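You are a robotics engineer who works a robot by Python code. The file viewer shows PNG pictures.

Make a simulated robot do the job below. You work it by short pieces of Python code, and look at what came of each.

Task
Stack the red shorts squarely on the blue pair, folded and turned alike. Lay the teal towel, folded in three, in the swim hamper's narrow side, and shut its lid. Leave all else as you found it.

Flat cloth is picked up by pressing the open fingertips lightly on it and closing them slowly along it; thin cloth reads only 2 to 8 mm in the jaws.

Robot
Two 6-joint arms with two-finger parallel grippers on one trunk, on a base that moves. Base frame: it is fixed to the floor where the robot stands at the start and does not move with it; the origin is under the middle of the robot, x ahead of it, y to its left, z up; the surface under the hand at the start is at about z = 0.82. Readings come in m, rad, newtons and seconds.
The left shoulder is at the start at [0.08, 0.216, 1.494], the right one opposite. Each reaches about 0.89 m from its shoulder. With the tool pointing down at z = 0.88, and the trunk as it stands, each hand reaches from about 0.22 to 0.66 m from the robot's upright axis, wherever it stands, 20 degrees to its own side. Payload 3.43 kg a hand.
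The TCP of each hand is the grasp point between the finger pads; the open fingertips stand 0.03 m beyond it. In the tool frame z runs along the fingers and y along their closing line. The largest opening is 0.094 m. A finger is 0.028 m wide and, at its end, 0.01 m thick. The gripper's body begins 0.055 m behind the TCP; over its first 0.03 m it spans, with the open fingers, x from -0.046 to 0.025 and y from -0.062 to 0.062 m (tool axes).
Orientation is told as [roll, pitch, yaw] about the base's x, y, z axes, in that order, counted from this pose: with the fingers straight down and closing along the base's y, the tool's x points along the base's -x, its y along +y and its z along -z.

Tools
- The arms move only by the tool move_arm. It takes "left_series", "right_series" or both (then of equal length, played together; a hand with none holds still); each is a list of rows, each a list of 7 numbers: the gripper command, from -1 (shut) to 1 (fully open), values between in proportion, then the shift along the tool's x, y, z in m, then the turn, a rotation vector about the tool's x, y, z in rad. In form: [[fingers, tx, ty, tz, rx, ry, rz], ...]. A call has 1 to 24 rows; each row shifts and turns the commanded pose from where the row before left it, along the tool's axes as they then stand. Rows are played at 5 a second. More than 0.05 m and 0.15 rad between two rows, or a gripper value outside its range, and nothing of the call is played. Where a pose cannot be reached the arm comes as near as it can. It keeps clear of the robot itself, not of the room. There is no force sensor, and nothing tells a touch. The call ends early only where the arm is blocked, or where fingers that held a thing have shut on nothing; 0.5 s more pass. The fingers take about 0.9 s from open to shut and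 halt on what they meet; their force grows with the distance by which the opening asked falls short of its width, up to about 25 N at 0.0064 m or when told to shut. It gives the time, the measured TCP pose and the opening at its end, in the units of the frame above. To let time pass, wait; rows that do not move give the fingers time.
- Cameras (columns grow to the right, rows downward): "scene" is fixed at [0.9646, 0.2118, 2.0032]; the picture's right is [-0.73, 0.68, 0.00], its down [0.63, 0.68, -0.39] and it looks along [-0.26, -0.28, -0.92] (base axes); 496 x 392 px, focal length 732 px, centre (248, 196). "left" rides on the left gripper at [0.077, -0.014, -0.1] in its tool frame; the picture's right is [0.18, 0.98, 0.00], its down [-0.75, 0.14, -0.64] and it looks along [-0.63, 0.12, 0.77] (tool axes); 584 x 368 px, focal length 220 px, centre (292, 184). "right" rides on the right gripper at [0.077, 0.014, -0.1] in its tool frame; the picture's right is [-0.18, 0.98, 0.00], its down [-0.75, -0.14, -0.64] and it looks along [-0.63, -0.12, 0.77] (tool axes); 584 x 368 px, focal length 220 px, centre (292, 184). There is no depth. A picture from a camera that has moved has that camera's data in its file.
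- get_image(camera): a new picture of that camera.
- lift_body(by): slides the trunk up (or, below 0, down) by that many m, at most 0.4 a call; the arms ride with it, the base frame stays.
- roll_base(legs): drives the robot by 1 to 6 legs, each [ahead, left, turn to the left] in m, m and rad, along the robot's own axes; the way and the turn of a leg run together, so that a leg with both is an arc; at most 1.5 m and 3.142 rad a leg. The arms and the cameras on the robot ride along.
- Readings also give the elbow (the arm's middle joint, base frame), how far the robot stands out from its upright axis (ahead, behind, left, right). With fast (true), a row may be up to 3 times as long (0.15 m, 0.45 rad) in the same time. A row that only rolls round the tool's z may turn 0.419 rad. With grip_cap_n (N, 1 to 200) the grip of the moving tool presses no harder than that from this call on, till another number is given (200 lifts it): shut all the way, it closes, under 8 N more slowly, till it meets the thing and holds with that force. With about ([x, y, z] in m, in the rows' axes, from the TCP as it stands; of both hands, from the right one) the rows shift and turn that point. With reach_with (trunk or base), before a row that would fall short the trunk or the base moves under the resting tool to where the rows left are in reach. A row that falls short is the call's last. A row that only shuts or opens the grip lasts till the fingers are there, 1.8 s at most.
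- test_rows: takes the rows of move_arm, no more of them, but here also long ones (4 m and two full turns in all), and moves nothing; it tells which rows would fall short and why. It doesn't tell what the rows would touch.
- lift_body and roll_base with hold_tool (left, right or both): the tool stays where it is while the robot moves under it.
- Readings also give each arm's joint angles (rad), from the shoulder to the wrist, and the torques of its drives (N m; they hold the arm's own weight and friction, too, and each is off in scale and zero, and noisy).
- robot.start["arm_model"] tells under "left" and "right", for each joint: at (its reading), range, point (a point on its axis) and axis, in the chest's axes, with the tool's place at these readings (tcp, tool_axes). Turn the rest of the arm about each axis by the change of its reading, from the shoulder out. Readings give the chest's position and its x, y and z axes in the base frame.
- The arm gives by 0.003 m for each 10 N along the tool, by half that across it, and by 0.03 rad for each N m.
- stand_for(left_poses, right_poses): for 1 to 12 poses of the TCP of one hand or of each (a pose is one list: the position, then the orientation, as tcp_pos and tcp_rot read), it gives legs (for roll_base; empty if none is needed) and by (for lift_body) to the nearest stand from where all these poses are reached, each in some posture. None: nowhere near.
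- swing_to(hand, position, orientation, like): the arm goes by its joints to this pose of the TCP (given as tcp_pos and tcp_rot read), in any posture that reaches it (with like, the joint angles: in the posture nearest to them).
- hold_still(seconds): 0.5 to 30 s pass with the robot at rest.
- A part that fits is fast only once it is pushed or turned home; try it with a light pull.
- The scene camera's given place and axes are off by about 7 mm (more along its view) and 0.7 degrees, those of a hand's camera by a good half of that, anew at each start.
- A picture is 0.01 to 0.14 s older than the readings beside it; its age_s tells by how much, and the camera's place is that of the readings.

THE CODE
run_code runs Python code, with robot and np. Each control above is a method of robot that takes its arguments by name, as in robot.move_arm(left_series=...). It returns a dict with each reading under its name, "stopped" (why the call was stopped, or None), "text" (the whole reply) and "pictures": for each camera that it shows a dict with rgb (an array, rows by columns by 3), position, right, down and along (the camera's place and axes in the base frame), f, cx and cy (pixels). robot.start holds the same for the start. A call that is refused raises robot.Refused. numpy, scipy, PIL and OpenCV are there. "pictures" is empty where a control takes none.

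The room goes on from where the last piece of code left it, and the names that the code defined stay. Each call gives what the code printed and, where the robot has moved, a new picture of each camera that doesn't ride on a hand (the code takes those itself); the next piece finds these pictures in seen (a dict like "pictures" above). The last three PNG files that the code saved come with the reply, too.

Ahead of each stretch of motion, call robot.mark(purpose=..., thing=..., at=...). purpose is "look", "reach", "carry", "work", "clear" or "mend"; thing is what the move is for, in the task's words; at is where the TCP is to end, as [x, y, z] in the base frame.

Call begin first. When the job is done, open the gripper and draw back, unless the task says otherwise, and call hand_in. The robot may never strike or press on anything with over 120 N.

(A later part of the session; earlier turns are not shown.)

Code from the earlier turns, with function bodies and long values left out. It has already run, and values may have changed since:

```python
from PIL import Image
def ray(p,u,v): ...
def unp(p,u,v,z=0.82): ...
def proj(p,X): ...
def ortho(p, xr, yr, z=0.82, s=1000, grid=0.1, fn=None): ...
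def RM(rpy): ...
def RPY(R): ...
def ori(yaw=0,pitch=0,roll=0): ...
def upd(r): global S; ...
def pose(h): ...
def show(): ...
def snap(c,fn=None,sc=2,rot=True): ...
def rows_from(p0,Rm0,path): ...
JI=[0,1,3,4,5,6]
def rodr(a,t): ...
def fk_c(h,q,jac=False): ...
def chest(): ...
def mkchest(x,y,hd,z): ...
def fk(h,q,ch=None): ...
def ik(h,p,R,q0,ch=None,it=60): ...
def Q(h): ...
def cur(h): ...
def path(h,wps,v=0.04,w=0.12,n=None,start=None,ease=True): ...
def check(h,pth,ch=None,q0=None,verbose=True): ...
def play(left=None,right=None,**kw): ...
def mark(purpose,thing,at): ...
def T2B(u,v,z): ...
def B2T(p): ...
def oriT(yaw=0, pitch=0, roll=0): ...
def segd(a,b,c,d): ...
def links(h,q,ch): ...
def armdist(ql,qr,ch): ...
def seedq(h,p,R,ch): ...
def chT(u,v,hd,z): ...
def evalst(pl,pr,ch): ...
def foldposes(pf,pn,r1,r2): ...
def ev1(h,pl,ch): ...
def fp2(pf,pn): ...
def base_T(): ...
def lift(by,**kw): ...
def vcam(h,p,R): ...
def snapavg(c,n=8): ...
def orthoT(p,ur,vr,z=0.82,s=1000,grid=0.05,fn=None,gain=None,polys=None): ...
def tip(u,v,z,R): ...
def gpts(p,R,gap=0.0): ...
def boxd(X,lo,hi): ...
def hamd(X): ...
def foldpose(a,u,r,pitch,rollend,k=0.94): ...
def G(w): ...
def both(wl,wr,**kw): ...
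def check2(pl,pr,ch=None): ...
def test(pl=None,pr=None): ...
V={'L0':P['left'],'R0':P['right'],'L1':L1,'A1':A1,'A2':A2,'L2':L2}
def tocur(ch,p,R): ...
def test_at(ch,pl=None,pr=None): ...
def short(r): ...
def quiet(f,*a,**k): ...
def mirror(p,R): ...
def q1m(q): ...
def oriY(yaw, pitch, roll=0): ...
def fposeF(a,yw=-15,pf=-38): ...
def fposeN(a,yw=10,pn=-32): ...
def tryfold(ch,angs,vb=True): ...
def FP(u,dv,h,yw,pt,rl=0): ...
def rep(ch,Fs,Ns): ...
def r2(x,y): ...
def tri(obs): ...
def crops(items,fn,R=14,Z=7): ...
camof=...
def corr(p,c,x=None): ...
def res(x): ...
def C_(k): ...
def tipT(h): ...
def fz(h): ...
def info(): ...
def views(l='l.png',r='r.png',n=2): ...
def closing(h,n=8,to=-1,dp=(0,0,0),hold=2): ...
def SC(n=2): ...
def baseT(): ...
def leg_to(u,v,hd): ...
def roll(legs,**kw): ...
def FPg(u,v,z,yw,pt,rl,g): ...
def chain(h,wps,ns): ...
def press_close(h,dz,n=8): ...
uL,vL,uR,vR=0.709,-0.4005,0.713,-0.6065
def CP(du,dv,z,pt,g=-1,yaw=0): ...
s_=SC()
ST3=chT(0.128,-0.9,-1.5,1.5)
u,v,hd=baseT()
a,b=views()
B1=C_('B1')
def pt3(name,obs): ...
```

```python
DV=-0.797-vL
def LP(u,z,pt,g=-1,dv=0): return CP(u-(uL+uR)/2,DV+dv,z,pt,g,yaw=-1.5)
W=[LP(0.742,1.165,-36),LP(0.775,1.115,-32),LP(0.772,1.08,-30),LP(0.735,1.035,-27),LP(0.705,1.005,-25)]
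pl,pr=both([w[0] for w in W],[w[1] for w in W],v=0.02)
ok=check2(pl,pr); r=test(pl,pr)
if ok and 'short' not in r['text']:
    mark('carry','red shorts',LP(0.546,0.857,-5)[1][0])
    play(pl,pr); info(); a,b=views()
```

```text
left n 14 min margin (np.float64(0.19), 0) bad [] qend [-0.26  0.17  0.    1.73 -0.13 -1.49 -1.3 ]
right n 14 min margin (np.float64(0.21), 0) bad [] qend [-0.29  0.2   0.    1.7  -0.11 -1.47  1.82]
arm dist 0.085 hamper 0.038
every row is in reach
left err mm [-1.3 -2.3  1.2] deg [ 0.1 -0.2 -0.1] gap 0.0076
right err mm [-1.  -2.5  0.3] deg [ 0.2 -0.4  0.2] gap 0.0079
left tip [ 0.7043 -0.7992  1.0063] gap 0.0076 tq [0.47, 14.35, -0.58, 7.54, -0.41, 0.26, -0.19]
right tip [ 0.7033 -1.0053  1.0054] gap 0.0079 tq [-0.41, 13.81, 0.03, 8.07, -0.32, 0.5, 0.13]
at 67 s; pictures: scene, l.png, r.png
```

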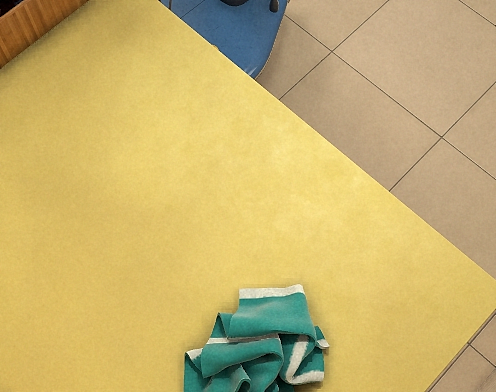

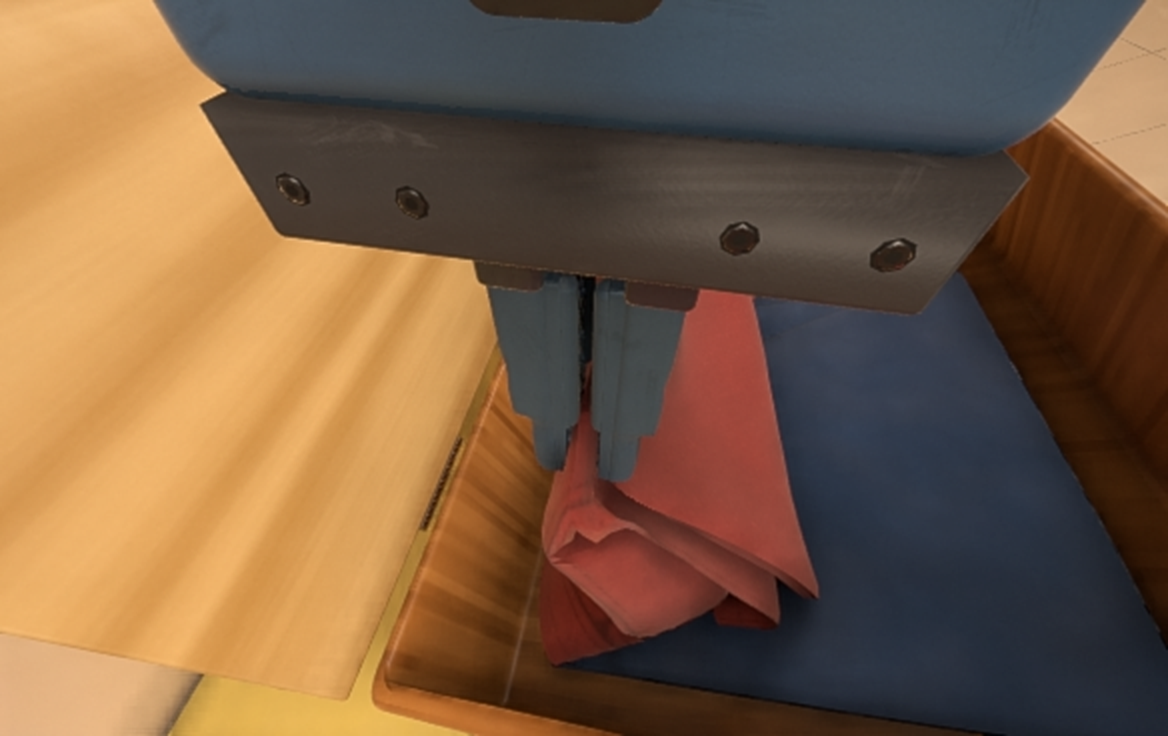

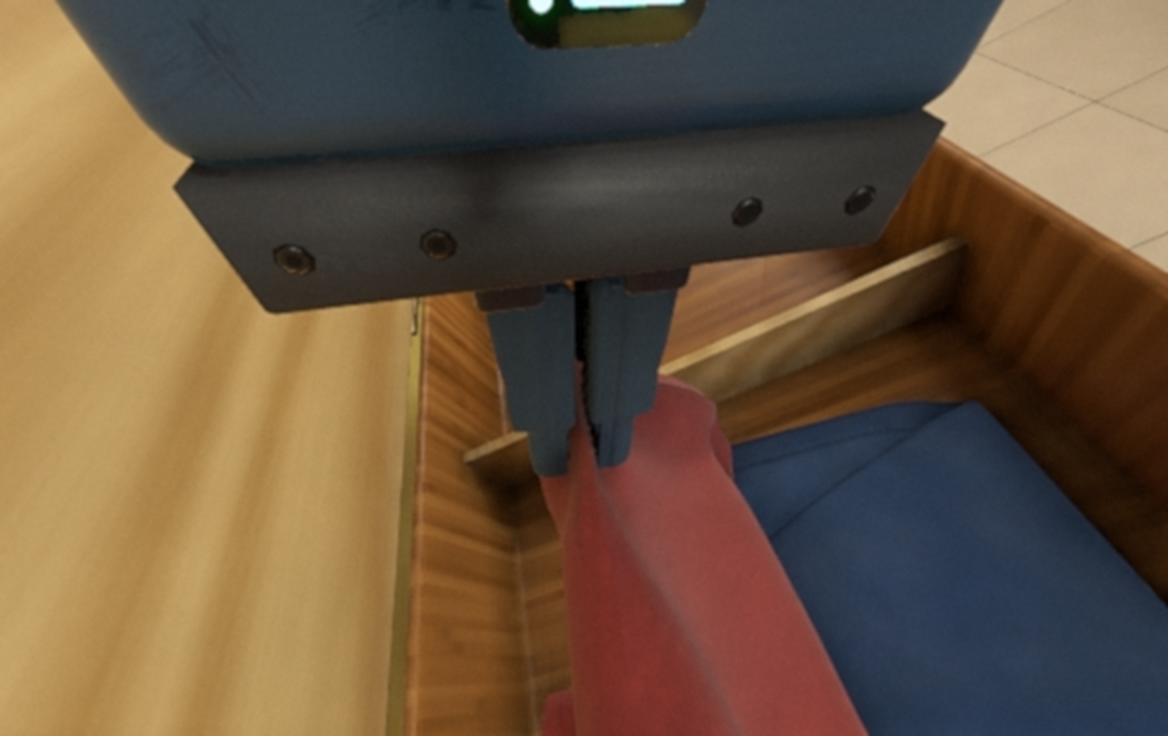

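```python
for nme,uv in dict(wb=(553,665),outerhem=(818,598),innerhemA=(778,625),innerhemB=(718,625)).items():
    print(nme,[np.round(B2T(unp(a,*r2(*uv),z)),3).tolist() for z in (0.837,0.845,0.86)])
Image.fromarray(a['rgb'][::-1,::-1][130:368,230:470]).resize((960,952),Image.BICUBIC).save('c.png')
orthoT(a,(0.46,0.88),(-1.14,-0.68),z=0.838,s=2000,fn='o1.png',gain=1)
```

```text
wb [[0.797, -0.751, 0.837], [0.793, -0.751, 0.845], [0.784, -0.749, 0.86]]
outerhem [[0.649, -0.799, 0.837], [0.649, -0.797, 0.845], [0.648, -0.793, 0.86]]
innerhemA [[0.669, -0.785, 0.837], [0.669, -0.783, 0.845], [0.667, -0.78, 0.86]]
innerhemB [[0.7, -0.782, 0.837], [0.698, -0.78, 0.845], [0.695, -0.777, 0.86]]
at 67 s; pictures: c.png, o1.png
```

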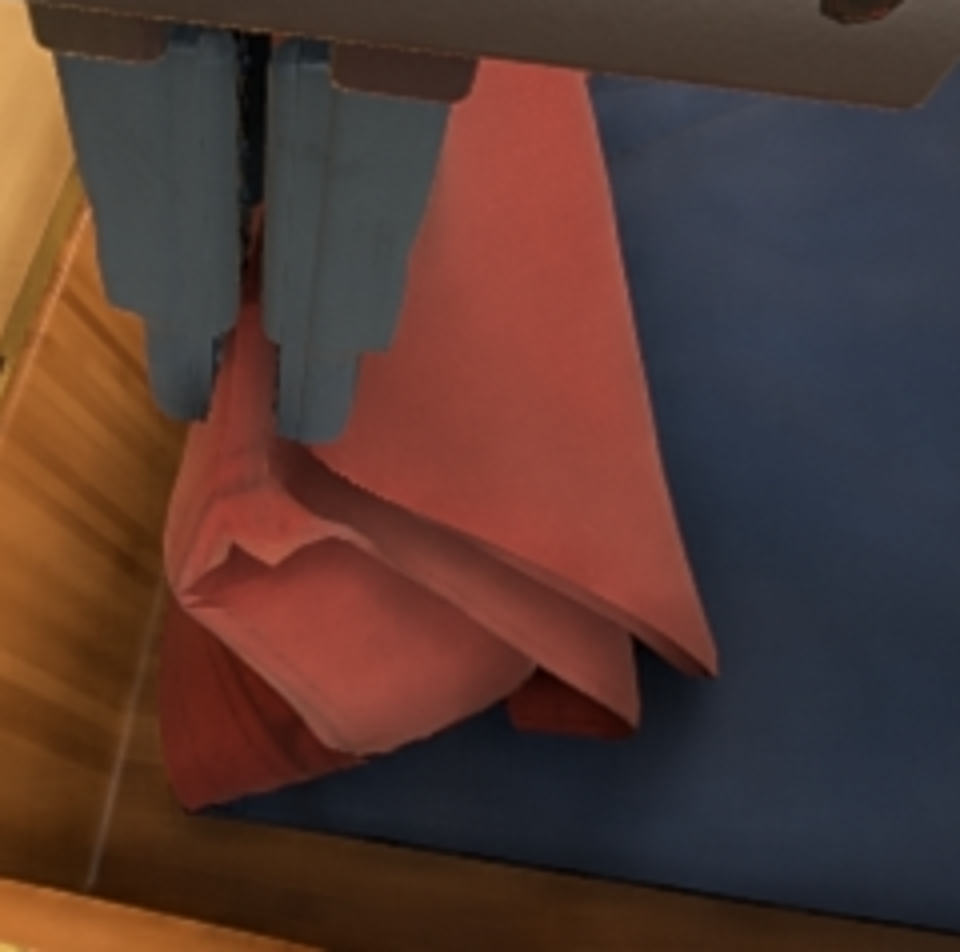

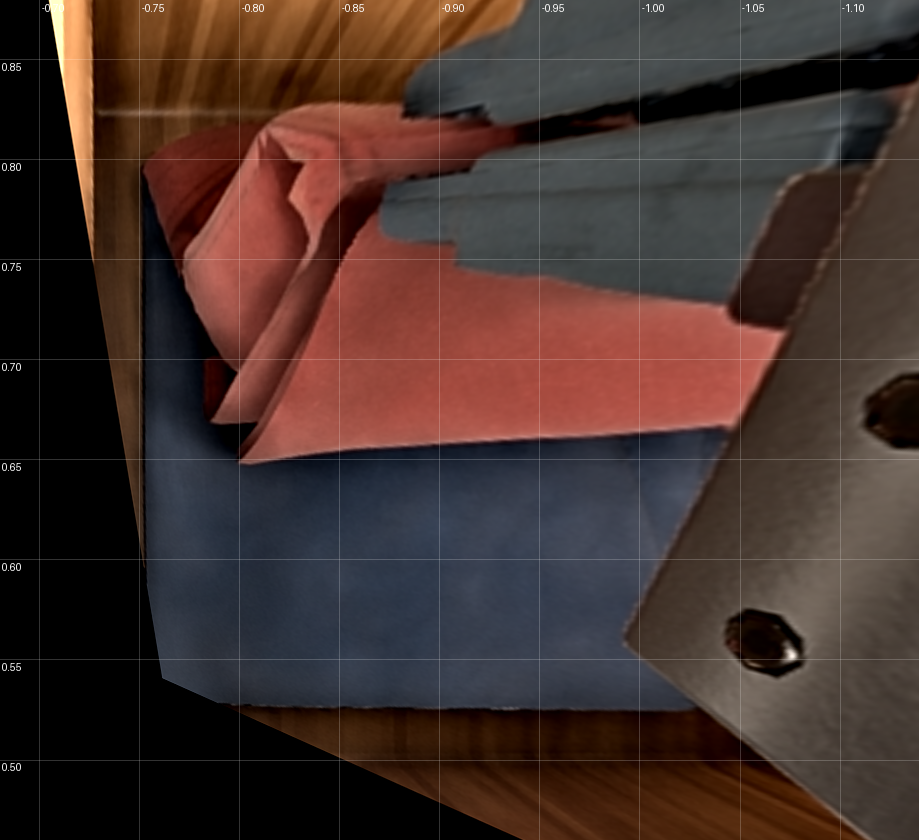

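```python
W=[LP(0.725,1.04,-28,dv=0.002),LP(0.785,1.045,-32,dv=0.002),LP(0.79,1.02,-32,dv=0.002),LP(0.78,1.0,-32,dv=0.002)]
pl,pr=both([w[0] for w in W],[w[1] for w in W],v=0.018)
ok=check2(pl,pr); r=test(pl,pr)
if ok and 'short' not in r['text']:
    mark('carry','red shorts',LP(0.546,0.857,-5)[1][0])
    play(pl,pr); info(); a,b=views()
    orthoT(a,(0.46,0.88),(-1.14,-0.68),z=0.838,s=2000,fn='o1.png',gain=1)
```

```text
left n 10 min margin (np.float64(0.49), 1) bad [] qend [-0.22  0.29  0.    1.51 -0.14 -1.26 -1.32]
right n 10 min margin (np.float64(0.5), 1) bad [] qend [-0.27  0.33  0.    1.45 -0.13 -1.24  1.82]
arm dist 0.086 hamper 0.023
every row is in reach
left err mm [-1.5 -3.   1.1] deg [ 0.  -0.1  0. ] gap 0.0076
right err mm [-1.5 -2.4  0.7] deg [-0.1  0.  -0.1] gap 0.0079
left tip [ 0.7791 -0.7979  1.0011] gap 0.0076 tq [0.84, 17.06, -0.49, 7.87, -0.29, 0.31, -0.29]
right tip [ 0.7777 -1.0034  1.0007] gap 0.0079 tq [-0.78, 15.91, 0.14, 8.78, -0.44, 0.64, 0.17]
at 70 s; pictures: scene, l.png, r.png, o1.png
```

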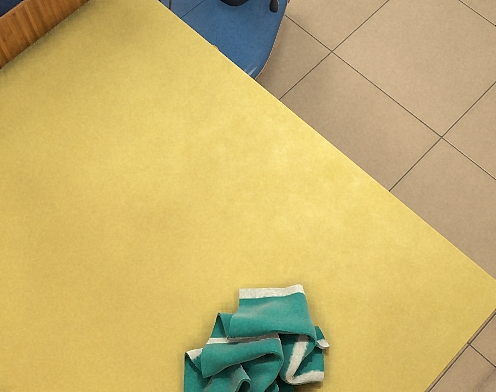

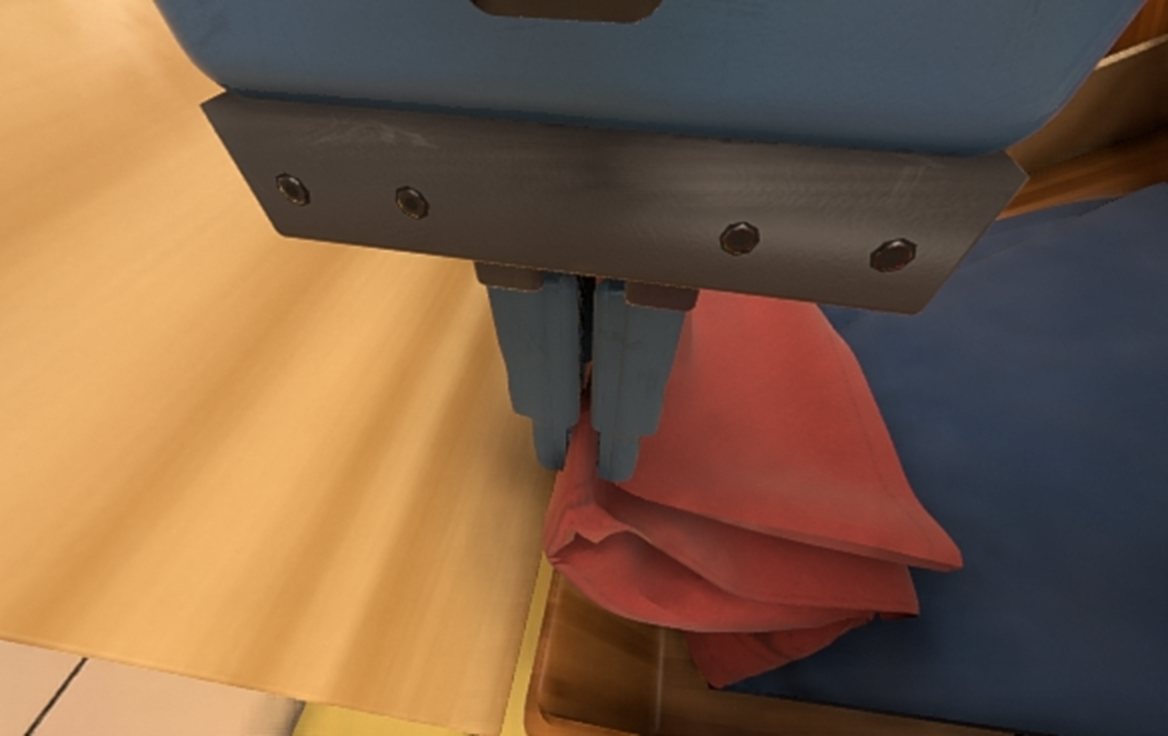

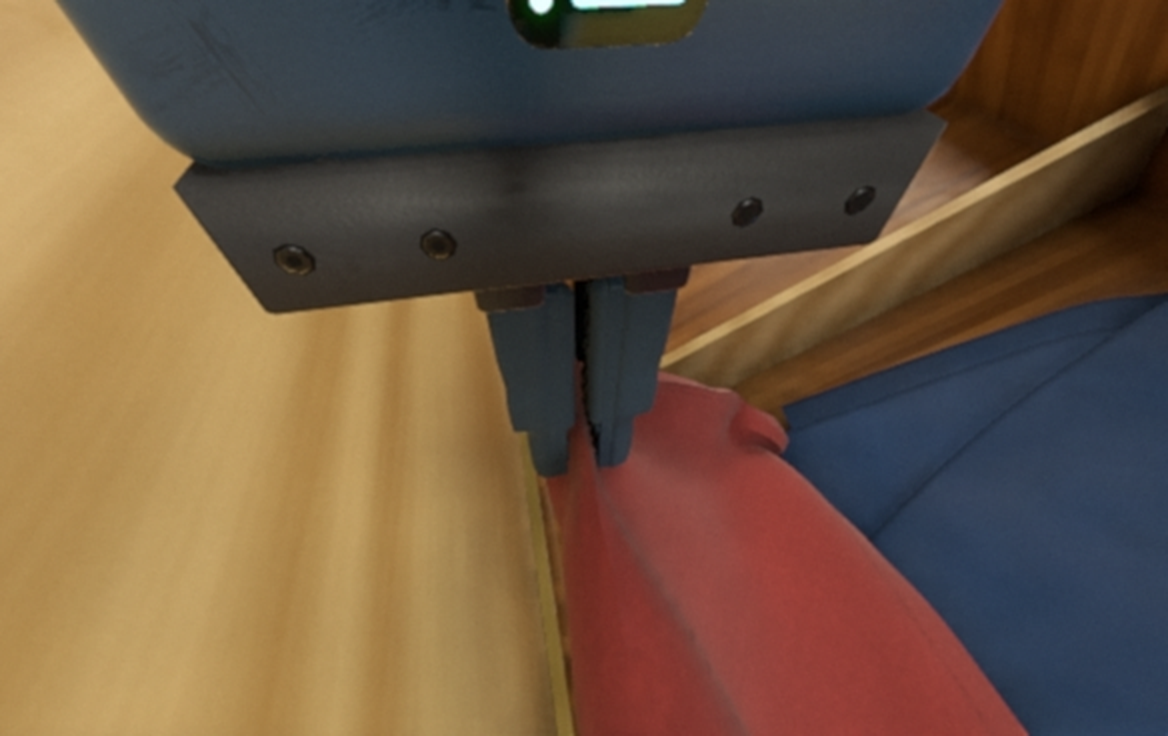

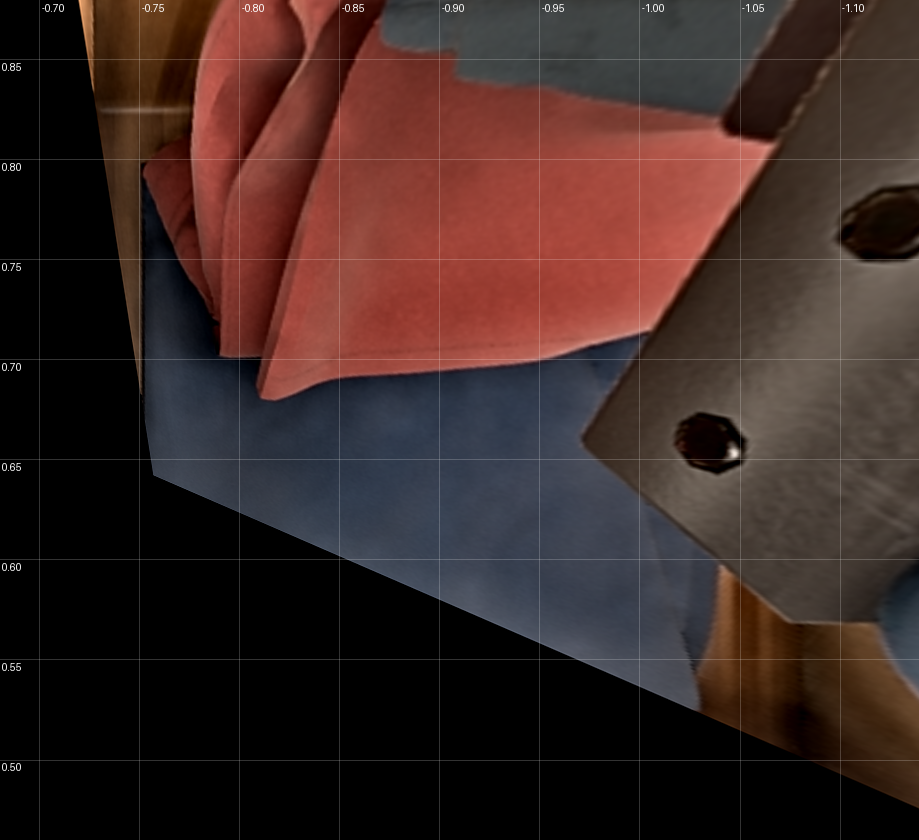

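```python
W=[LP(0.745,0.993,-30,dv=0.002),LP(0.69,0.99,-27,dv=0.002),LP(0.625,0.968,-22,dv=0.002),LP(0.575,0.925,-14,dv=0.002),LP(0.555,0.888,-8,dv=0.002),LP(0.549,0.862,-5,dv=0.002)]
pl,pr=both([w[0] for w in W],[w[1] for w in W],v=0.022)
ok=check2(pl,pr); r=test(pl,pr)
if ok and 'short' not in r['text']:
    mark('carry','red shorts',pr[-1][0])
    play(pl,pr); info(); a,b=views()
    orthoT(a,(0.46,0.88),(-1.14,-0.68),z=0.845,s=2000,fn='o1.png',gain=1)
```

```text
left n 14 min margin (np.float64(0.49), 10) bad [] qend [-0.31 -0.05  0.    1.61 -0.03 -1.48 -1.23]
right n 14 min margin (np.float64(0.5), 10) bad [] qend [-0.36 -0.02  0.    1.57 -0.03 -1.48  1.9 ]
arm dist 0.086 hamper 0.017
every row is in reach
left err mm [-1.2 -2.4  2.3] deg [ 0.3 -0.2 -0. ] gap 0.0073
right err mm [-1.  -1.   2.2] deg [ 0.4 -0.2 -0. ] gap 0.0076
left tip [ 0.5485 -0.7972  0.8643] gap 0.0073 tq [1.3, 7.95, -0.39, 5.99, -0.06, -0.29, -0.25]
right tip [ 0.5473 -1.0018  0.8642] gap 0.0076 tq [-0.41, 7.1, 0.15, 6.11, -0.19, -0.29, 0.11]
at 74 s; pictures: scene, l.png, r.png, o1.png
```

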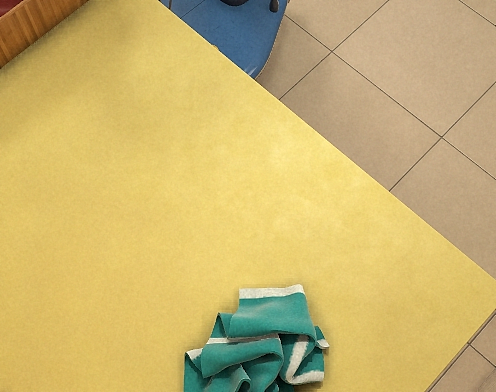

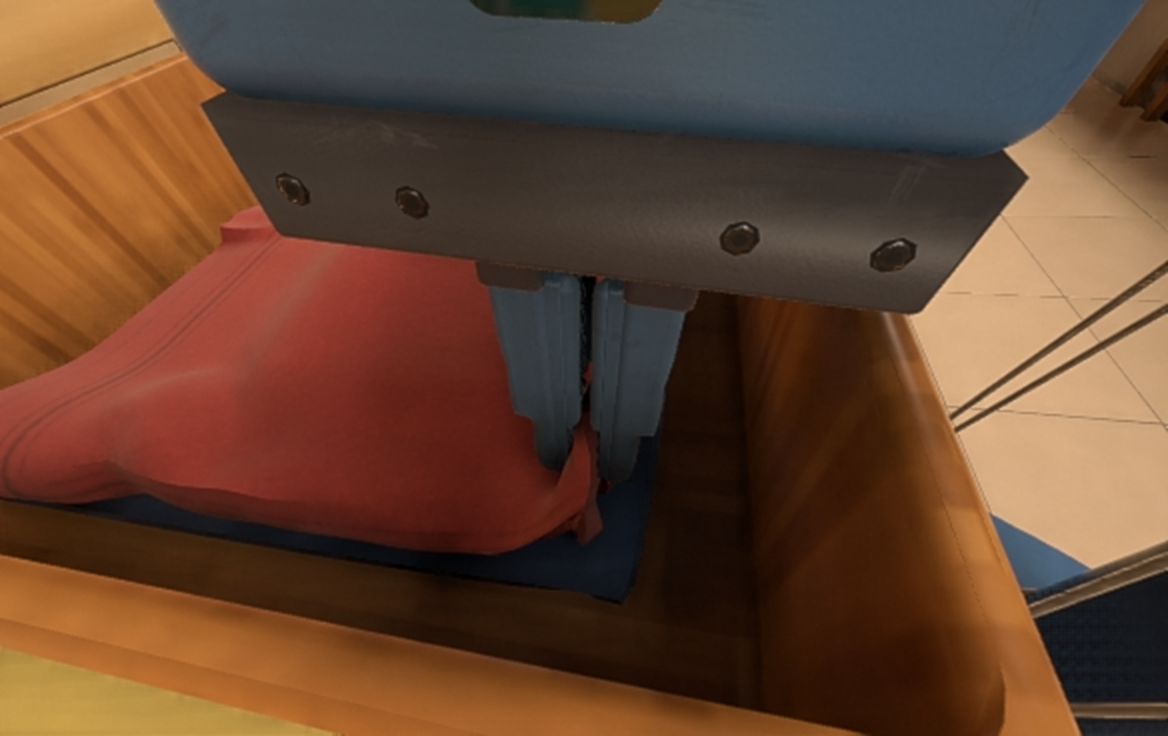

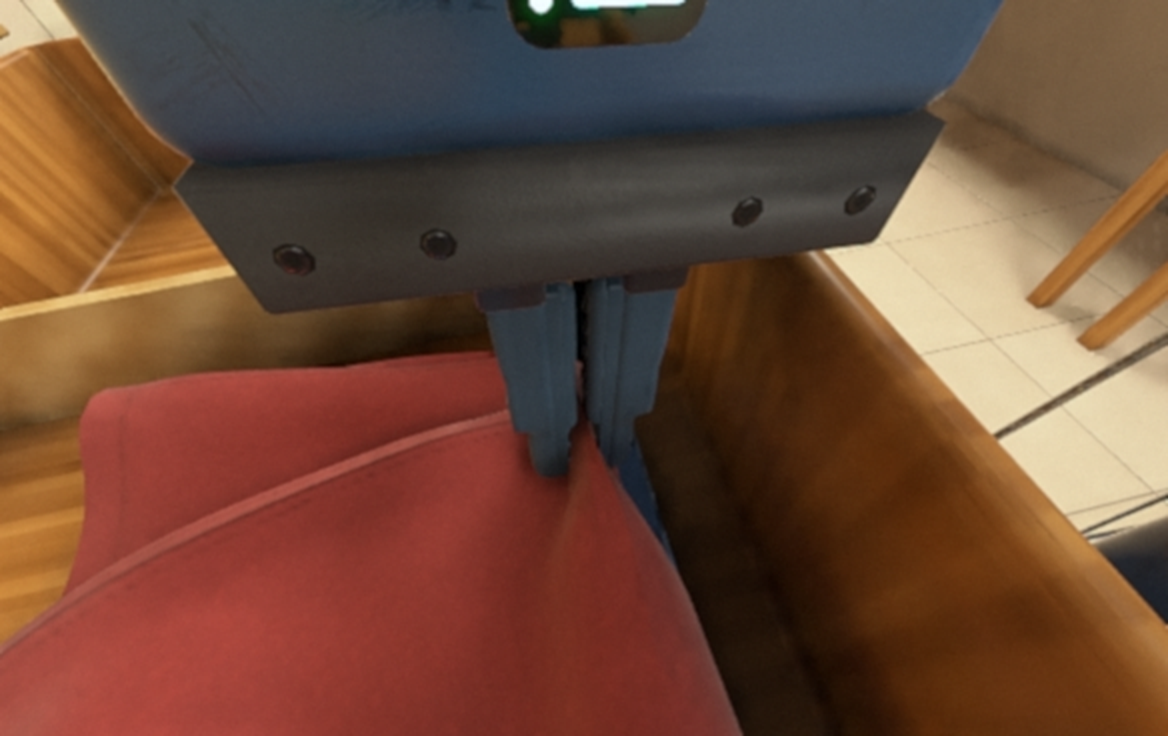

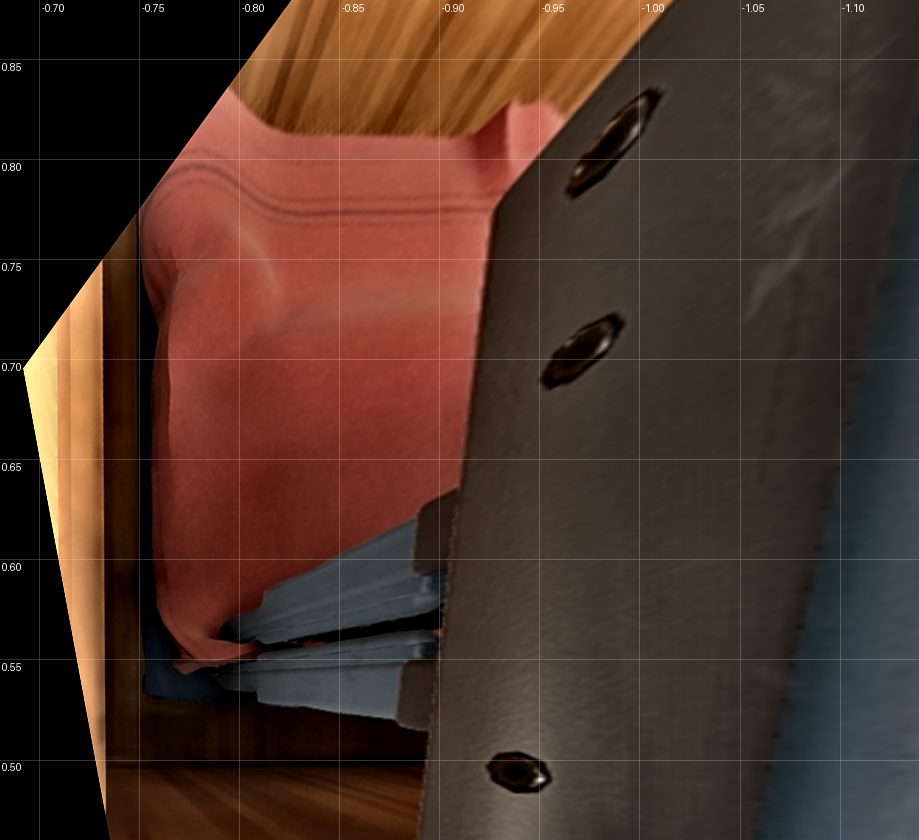

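```python
orthoT(b,(0.46,0.88),(-1.14,-0.68),z=0.842,s=2000,fn='o2.png',gain=1)
wl=[];wr=[]
for w in (LP(0.548,0.861,-5,G(0.028),0.002),LP(0.548,0.863,-5,G(0.03),0.002),LP(0.553,0.91,-5,G(0.035),0.002),LP(0.60,1.0,-5,G(0.08),0.002)):
    wl.append(w[0]);wr.append(w[1])
pl=chain('left',wl,(2,1,2,3));pr=chain('right',wr,(2,1,2,3))
ok=check2(pl,pr); r=test(pl,pr)
if ok and 'short' not in r['text']:
    mark('clear','red shorts',pr[-1][0])
    play(pl,pr); info(); a,b=views()
    blueT=[(0.526,-0.755),(0.798,-0.753),(0.796,-0.946),(0.755,-0.95),(0.724,-0.968),(0.724,-1.043),(0.709,-1.044),(0.709,-1.06),(0.55,-1.04),(0.524,-1.026)]
    orthoT(a,(0.46,0.88),(-1.14,-0.68),z=0.846,s=2000,fn='o1.png',gain=1,polys=[blueT])
```

```text
left n 8 min margin (np.float64(0.12), 7) bad [] qend [-0.27  0.12  0.    1.85 -0.03 -1.89 -1.29]
right n 8 min margin (np.float64(0.13), 7) bad [] qend [-0.31  0.15  0.    1.82 -0.02 -1.88  1.85]
arm dist 0.086 hamper 0.009
every row is in reach
left err mm [-0.9 -2.6  0. ] deg [ 0.3 -0.2 -0. ] gap 0.0795
right err mm [-0.6 -2.1 -1.3] deg [ 0.2 -0.1 -0.1] gap 0.0795
left tip [ 0.5997 -0.7974  1.    ] gap 0.0795 tq [0.38, 11.98, -0.53, 6.85, 0.04, -0.21, -0.2]
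right tip [ 0.5986 -1.0029  0.9987] gap 0.0795 tq [-1.56, 11.86, 0.21, 8.02, 0.06, -0.06, 0.16]
at 80 s; pictures: scene, l.png, r.png, o1.png
```

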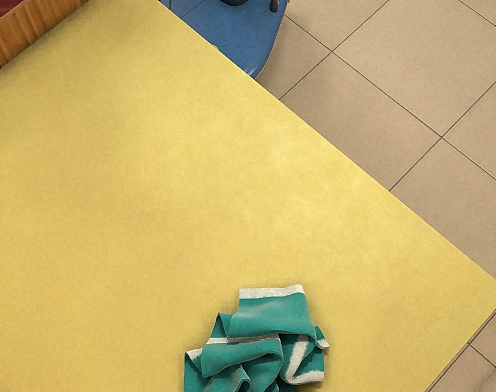

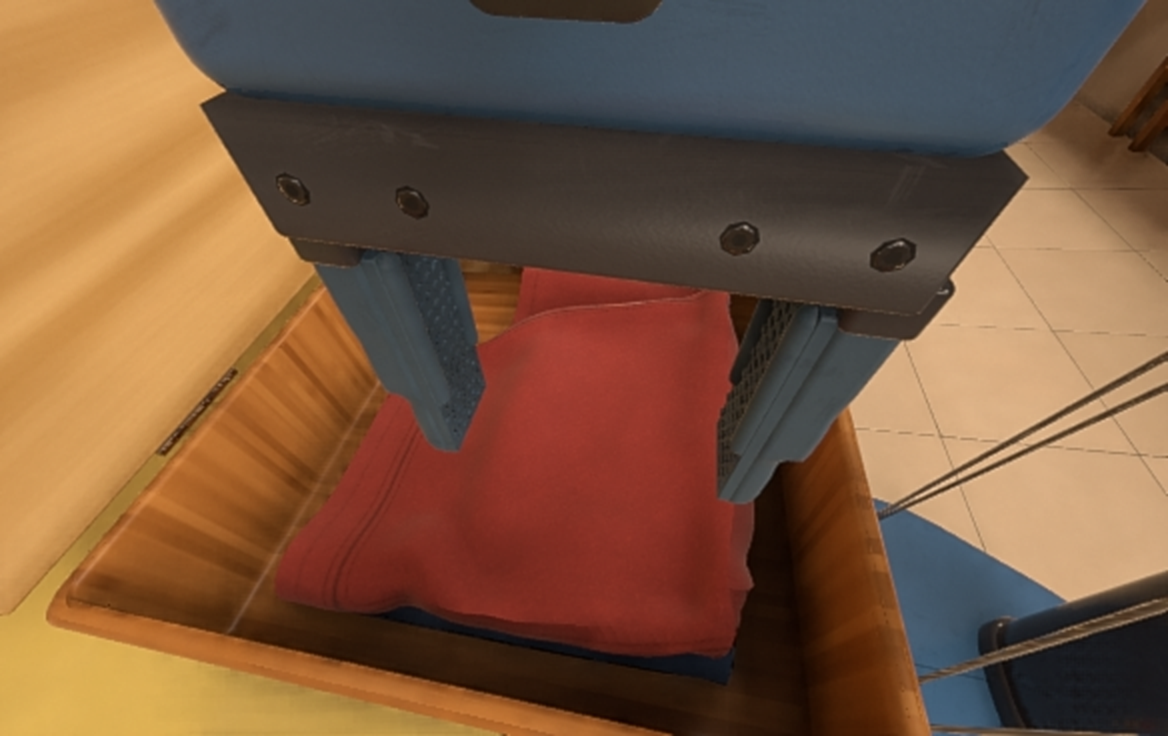

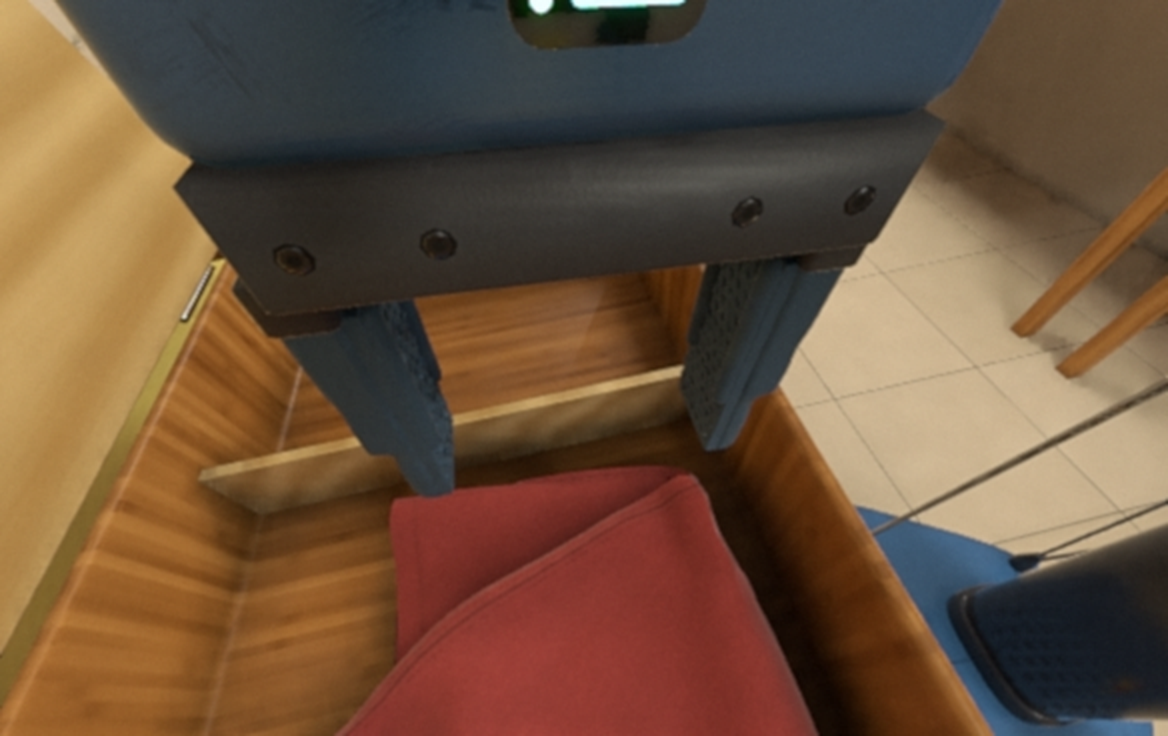

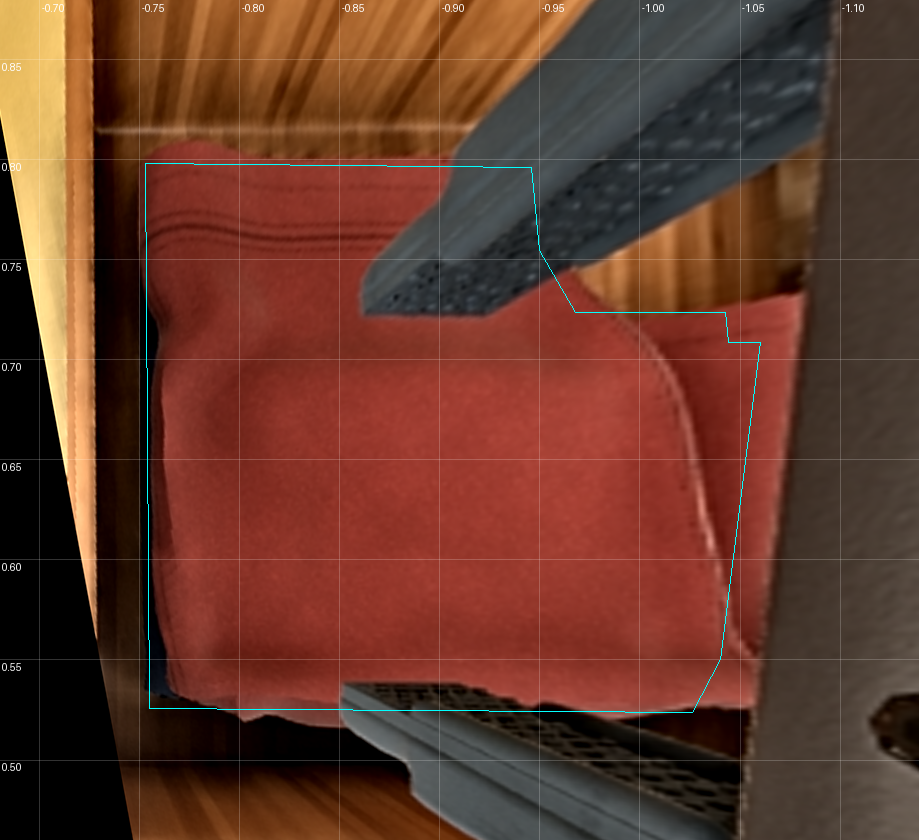

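```python
a,b=views(None,None,6)
orthoT(b,(0.46,0.88),(-1.14,-0.86),z=0.85,s=2000,fn='o2.png',gain=2,polys=[blueT])
pt3('red fold R',[(a,r2(706,291)),(b,r2(690,477))])
pt3('red edge/hem crossing',[(a,r2(513,325)),(b,r2(398,660))])
# top edge curve by epipolar matching
cl=np.array([r2(*p) for p in [(480,345),(513,325),(535,315),(560,309),(600,305),(650,299),(700,292)]])
cr=np.array([r2(*p) for p in [(345,728),(398,660),(440,620),(480,593),(540,560),(600,523),(650,495),(680,476)]])
from scipy.interpolate import interp1d
fr=interp1d(np.arange(len(cr)),cr,axis=0)
for p in cl:
    best=min(((np.linalg.norm(proj(a,tri([(a,p),(b,fr(t))]))[0]-p),t) for t in np.linspace(0,len(cr)-1,300)))
    print(np.round(B2T(tri([(a,p),(b,fr(best[1]))])),3),round(best[0],1))
Image.fromarray(a['rgb'][::-1,::-1][120:368,120:420]).resize((1200,992),Image.BICUBIC).save('c.png')
```

```text
red fold R [ 0.5431 -1.0231  0.878 ] res [5.  6.7]
red edge/hem crossing [ 0.7065 -0.9691  0.8722] res [0. 0.]
[ 0.731 -0.949  0.866] 0.0
[ 0.706 -0.969  0.872] 0.1
[ 0.689 -0.978  0.877] 0.1
[ 0.669 -0.987  0.877] 0.0
[ 0.637 -0.998  0.874] 0.1
[ 0.596 -1.012  0.872] 0.1
[ 0.555 -1.024  0.872] 0.0
at 80 s; pictures: o2.png, c.png
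```

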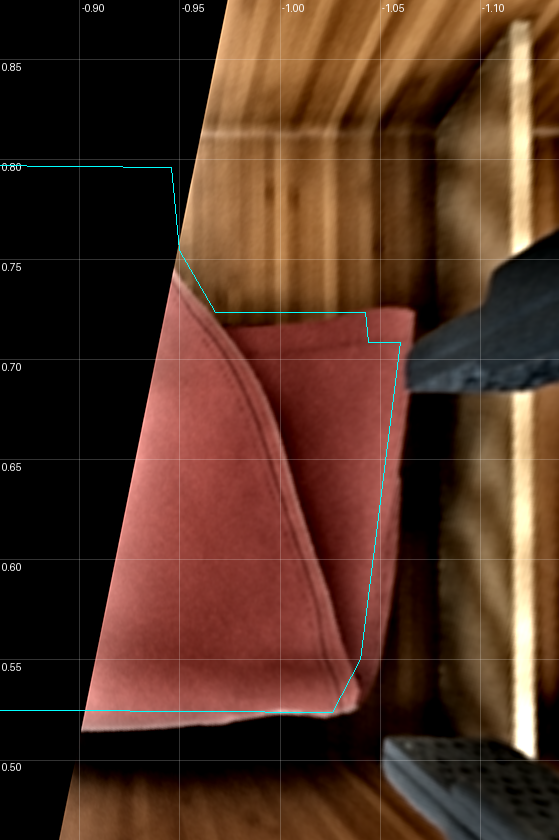

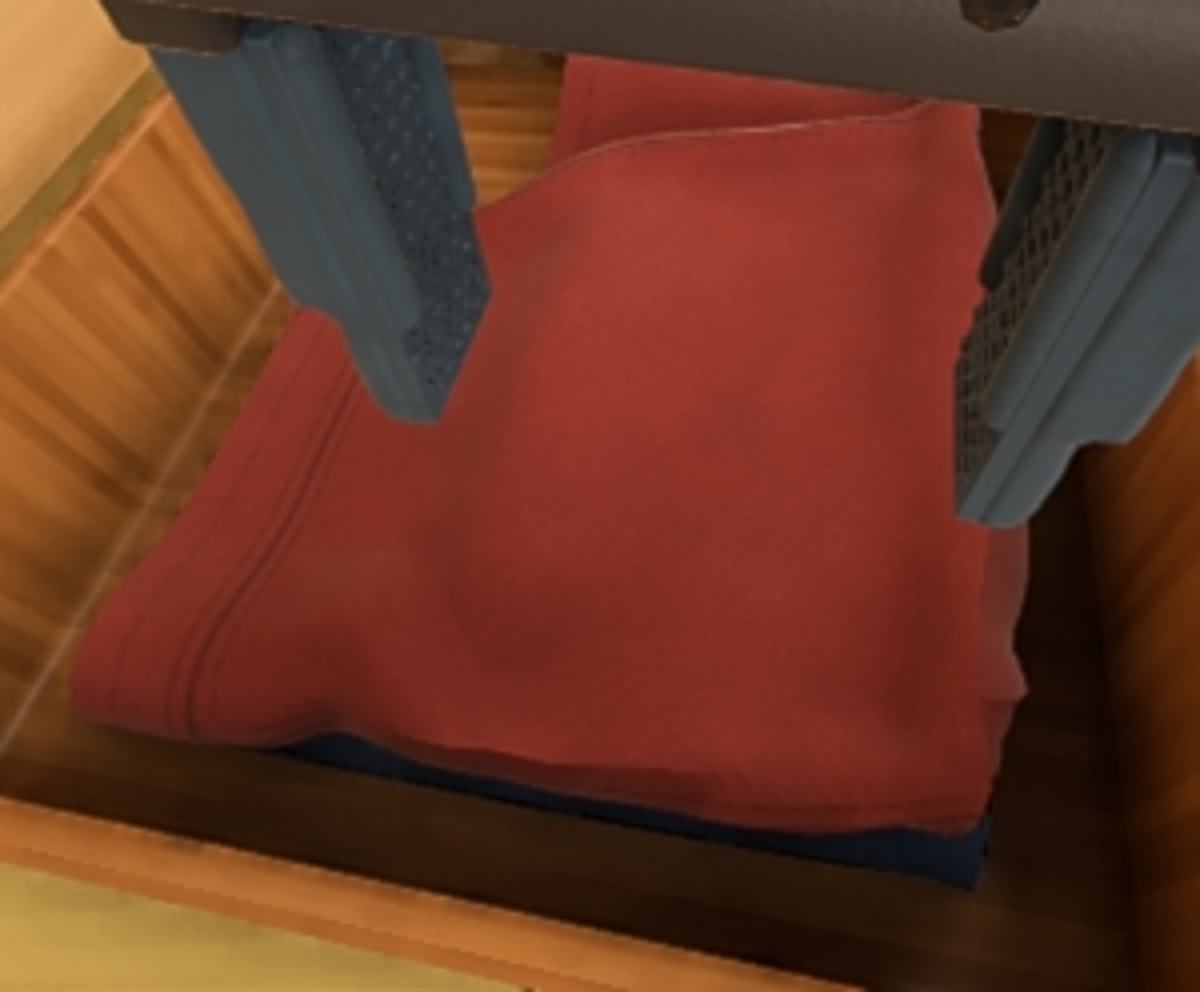

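```python
mark('reach','teal towel',T2B(0.72,0.03,1.03))
roll([leg_to(0.16,-0.14,0)])
RL=oriT(0,-5,0);RR=oriT(45,0,0)
ch=chest()
for h,p,R in(('left',T2B(0.74,0.04,1.03),RL),('right',T2B(0.72,-0.2,1.0),oriY(60,0))):
    q,e,m=ik(h,p,R,Q(h)); print(h,np.round(q[JI],2),round(e,3),round(m,2))
a,b=views(n=4)
s_=SC(8); orthoT(s_,(0.62,1.02),(-0.15,0.2),z=0.84,s=2600,fn='o1.png',gain=0.5)
```

```text
base T [ 0.15  -0.131  1.515] None
left [-0.12  0.43  1.41 -0.01 -1.75  0.09] 0.0 0.25
right [-0.26  0.44  1.3   0.   -1.74 -0.76] 0.0 0.27
at 84 s; pictures: scene, l.png, r.png, o1.png
```

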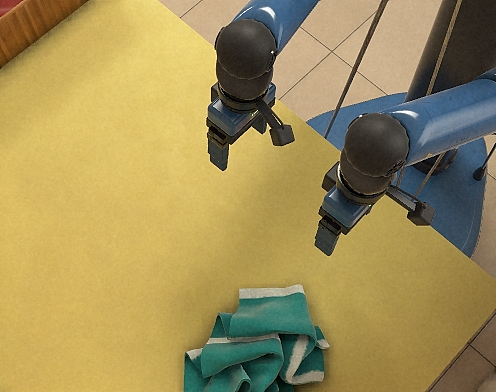

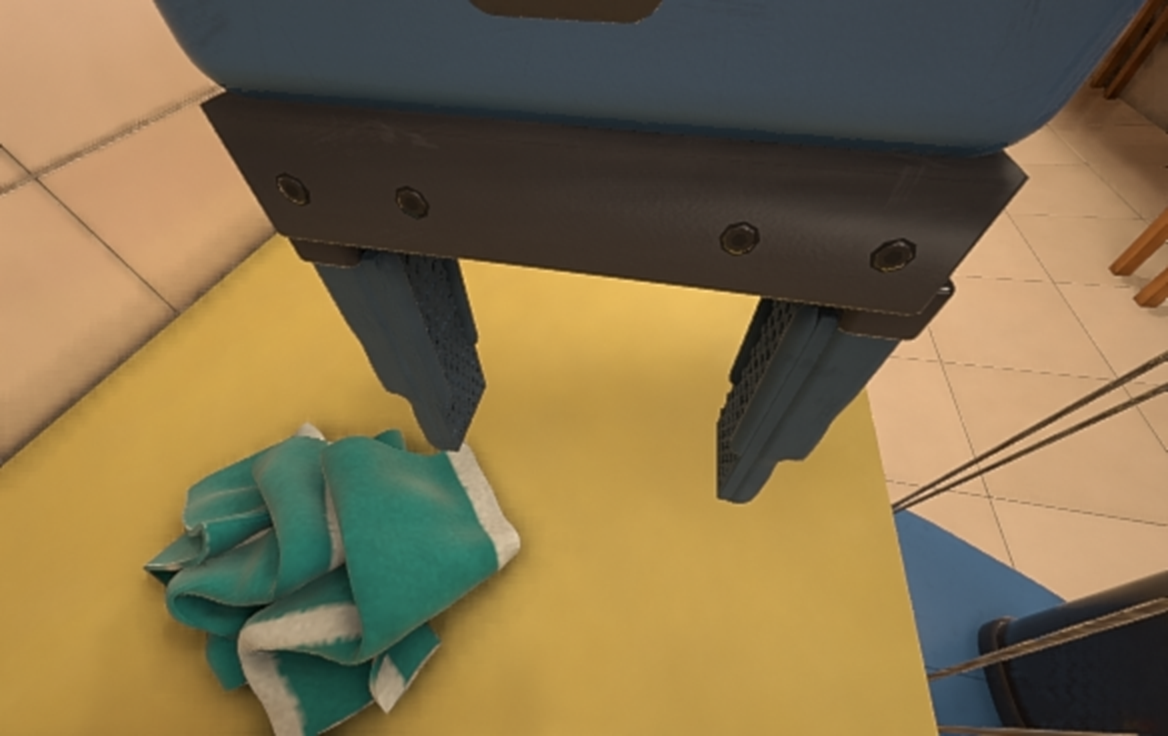

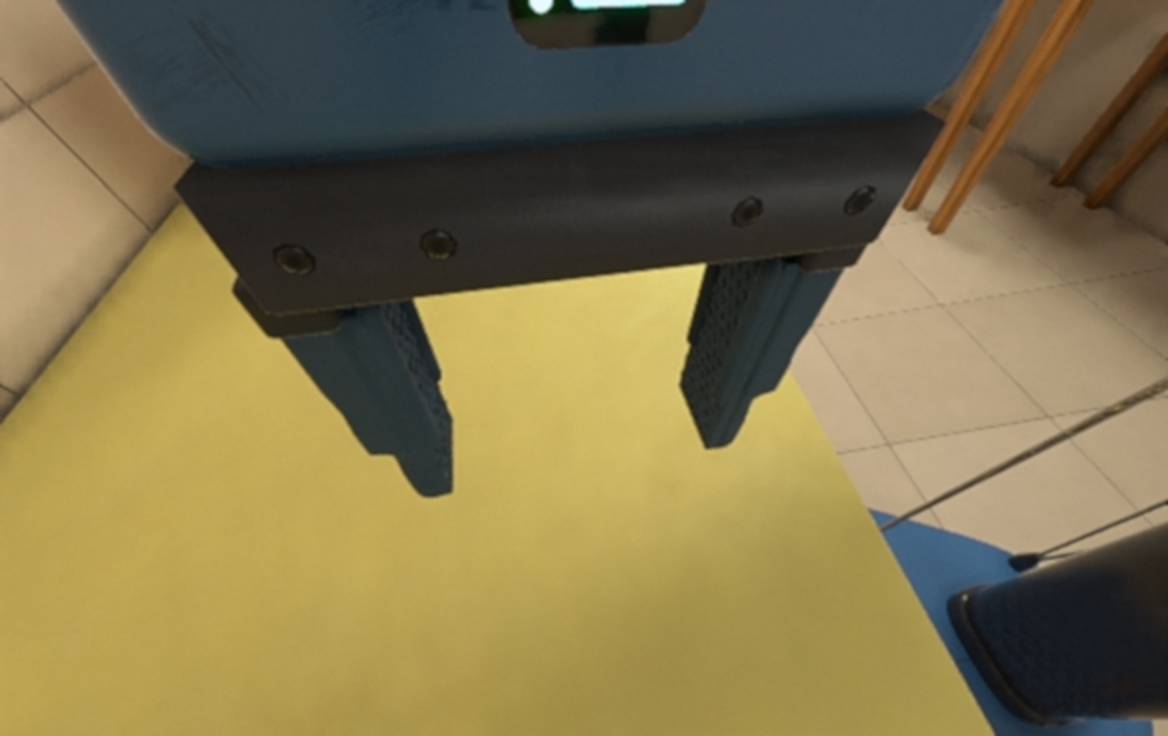

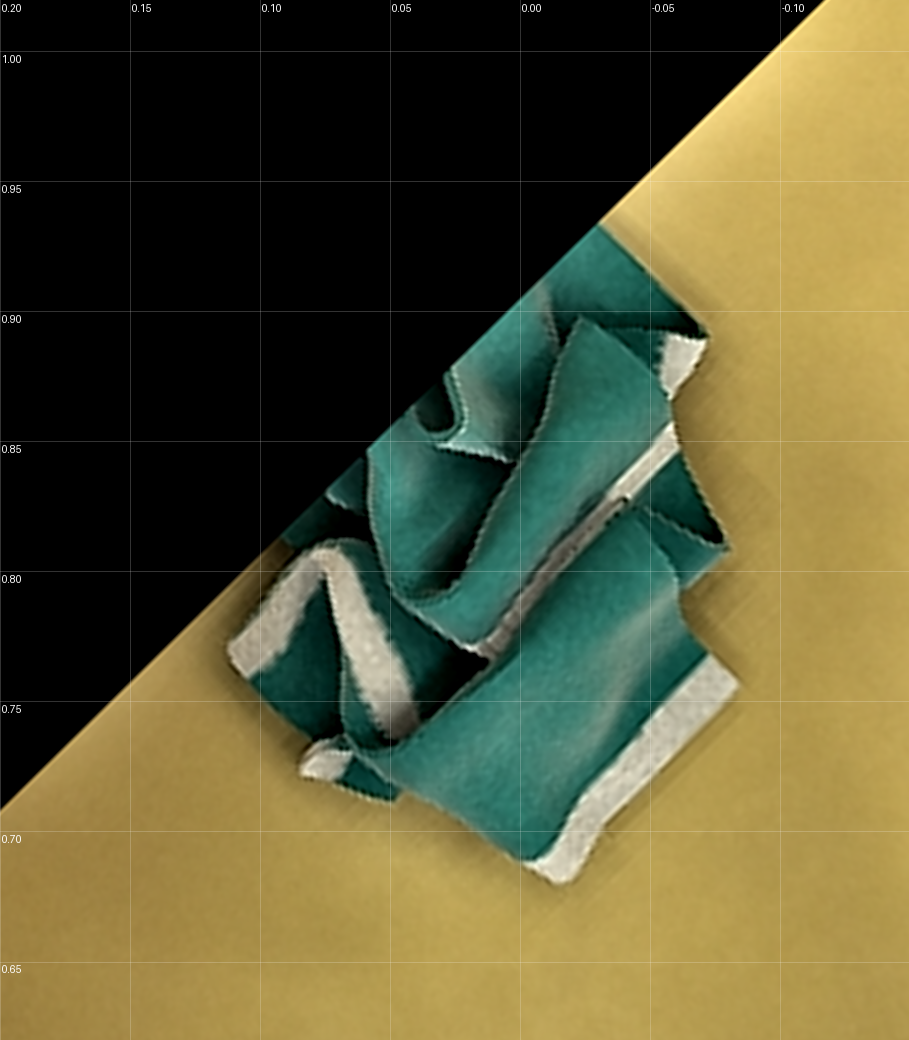

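```python
a=corr(snapavg('left',10),'left'); V['T1']=a
Image.fromarray(a['rgb'][::-1,::-1][195:368,60:275]).resize((215*6,173*6),Image.BICUBIC).save('c.png')
orthoT(a,(0.62,1.02),(-0.15,0.2),z=0.84,s=2600,fn='o1.png',gain=0.7)
ims=[Image.fromarray(V['A1']['rgb'][::-1,::-1][250:368,0:180]).resize((720,472),Image.BICUBIC),Image.fromarray(V['A3']['rgb'][::-1,::-1][235:368,0:130]).resize((520,532),Image.BICUBIC),Image.fromarray(V['L0']['rgb'][90:230,95:245]).resize((600,560),Image.BICUBIC),Image.fromarray(s_['rgb'][275:392,175:340]).resize((660,468),Image.BICUBIC)]
I=Image.new('RGB',(1300,1100))
for im,xy in zip(ims,[(0,0),(730,0),(0,535),(620,535)]): I.paste(im,xy)
I.save('o2.png')
```

```text
at 84 s; pictures: c.png, o1.png, o2.png
```

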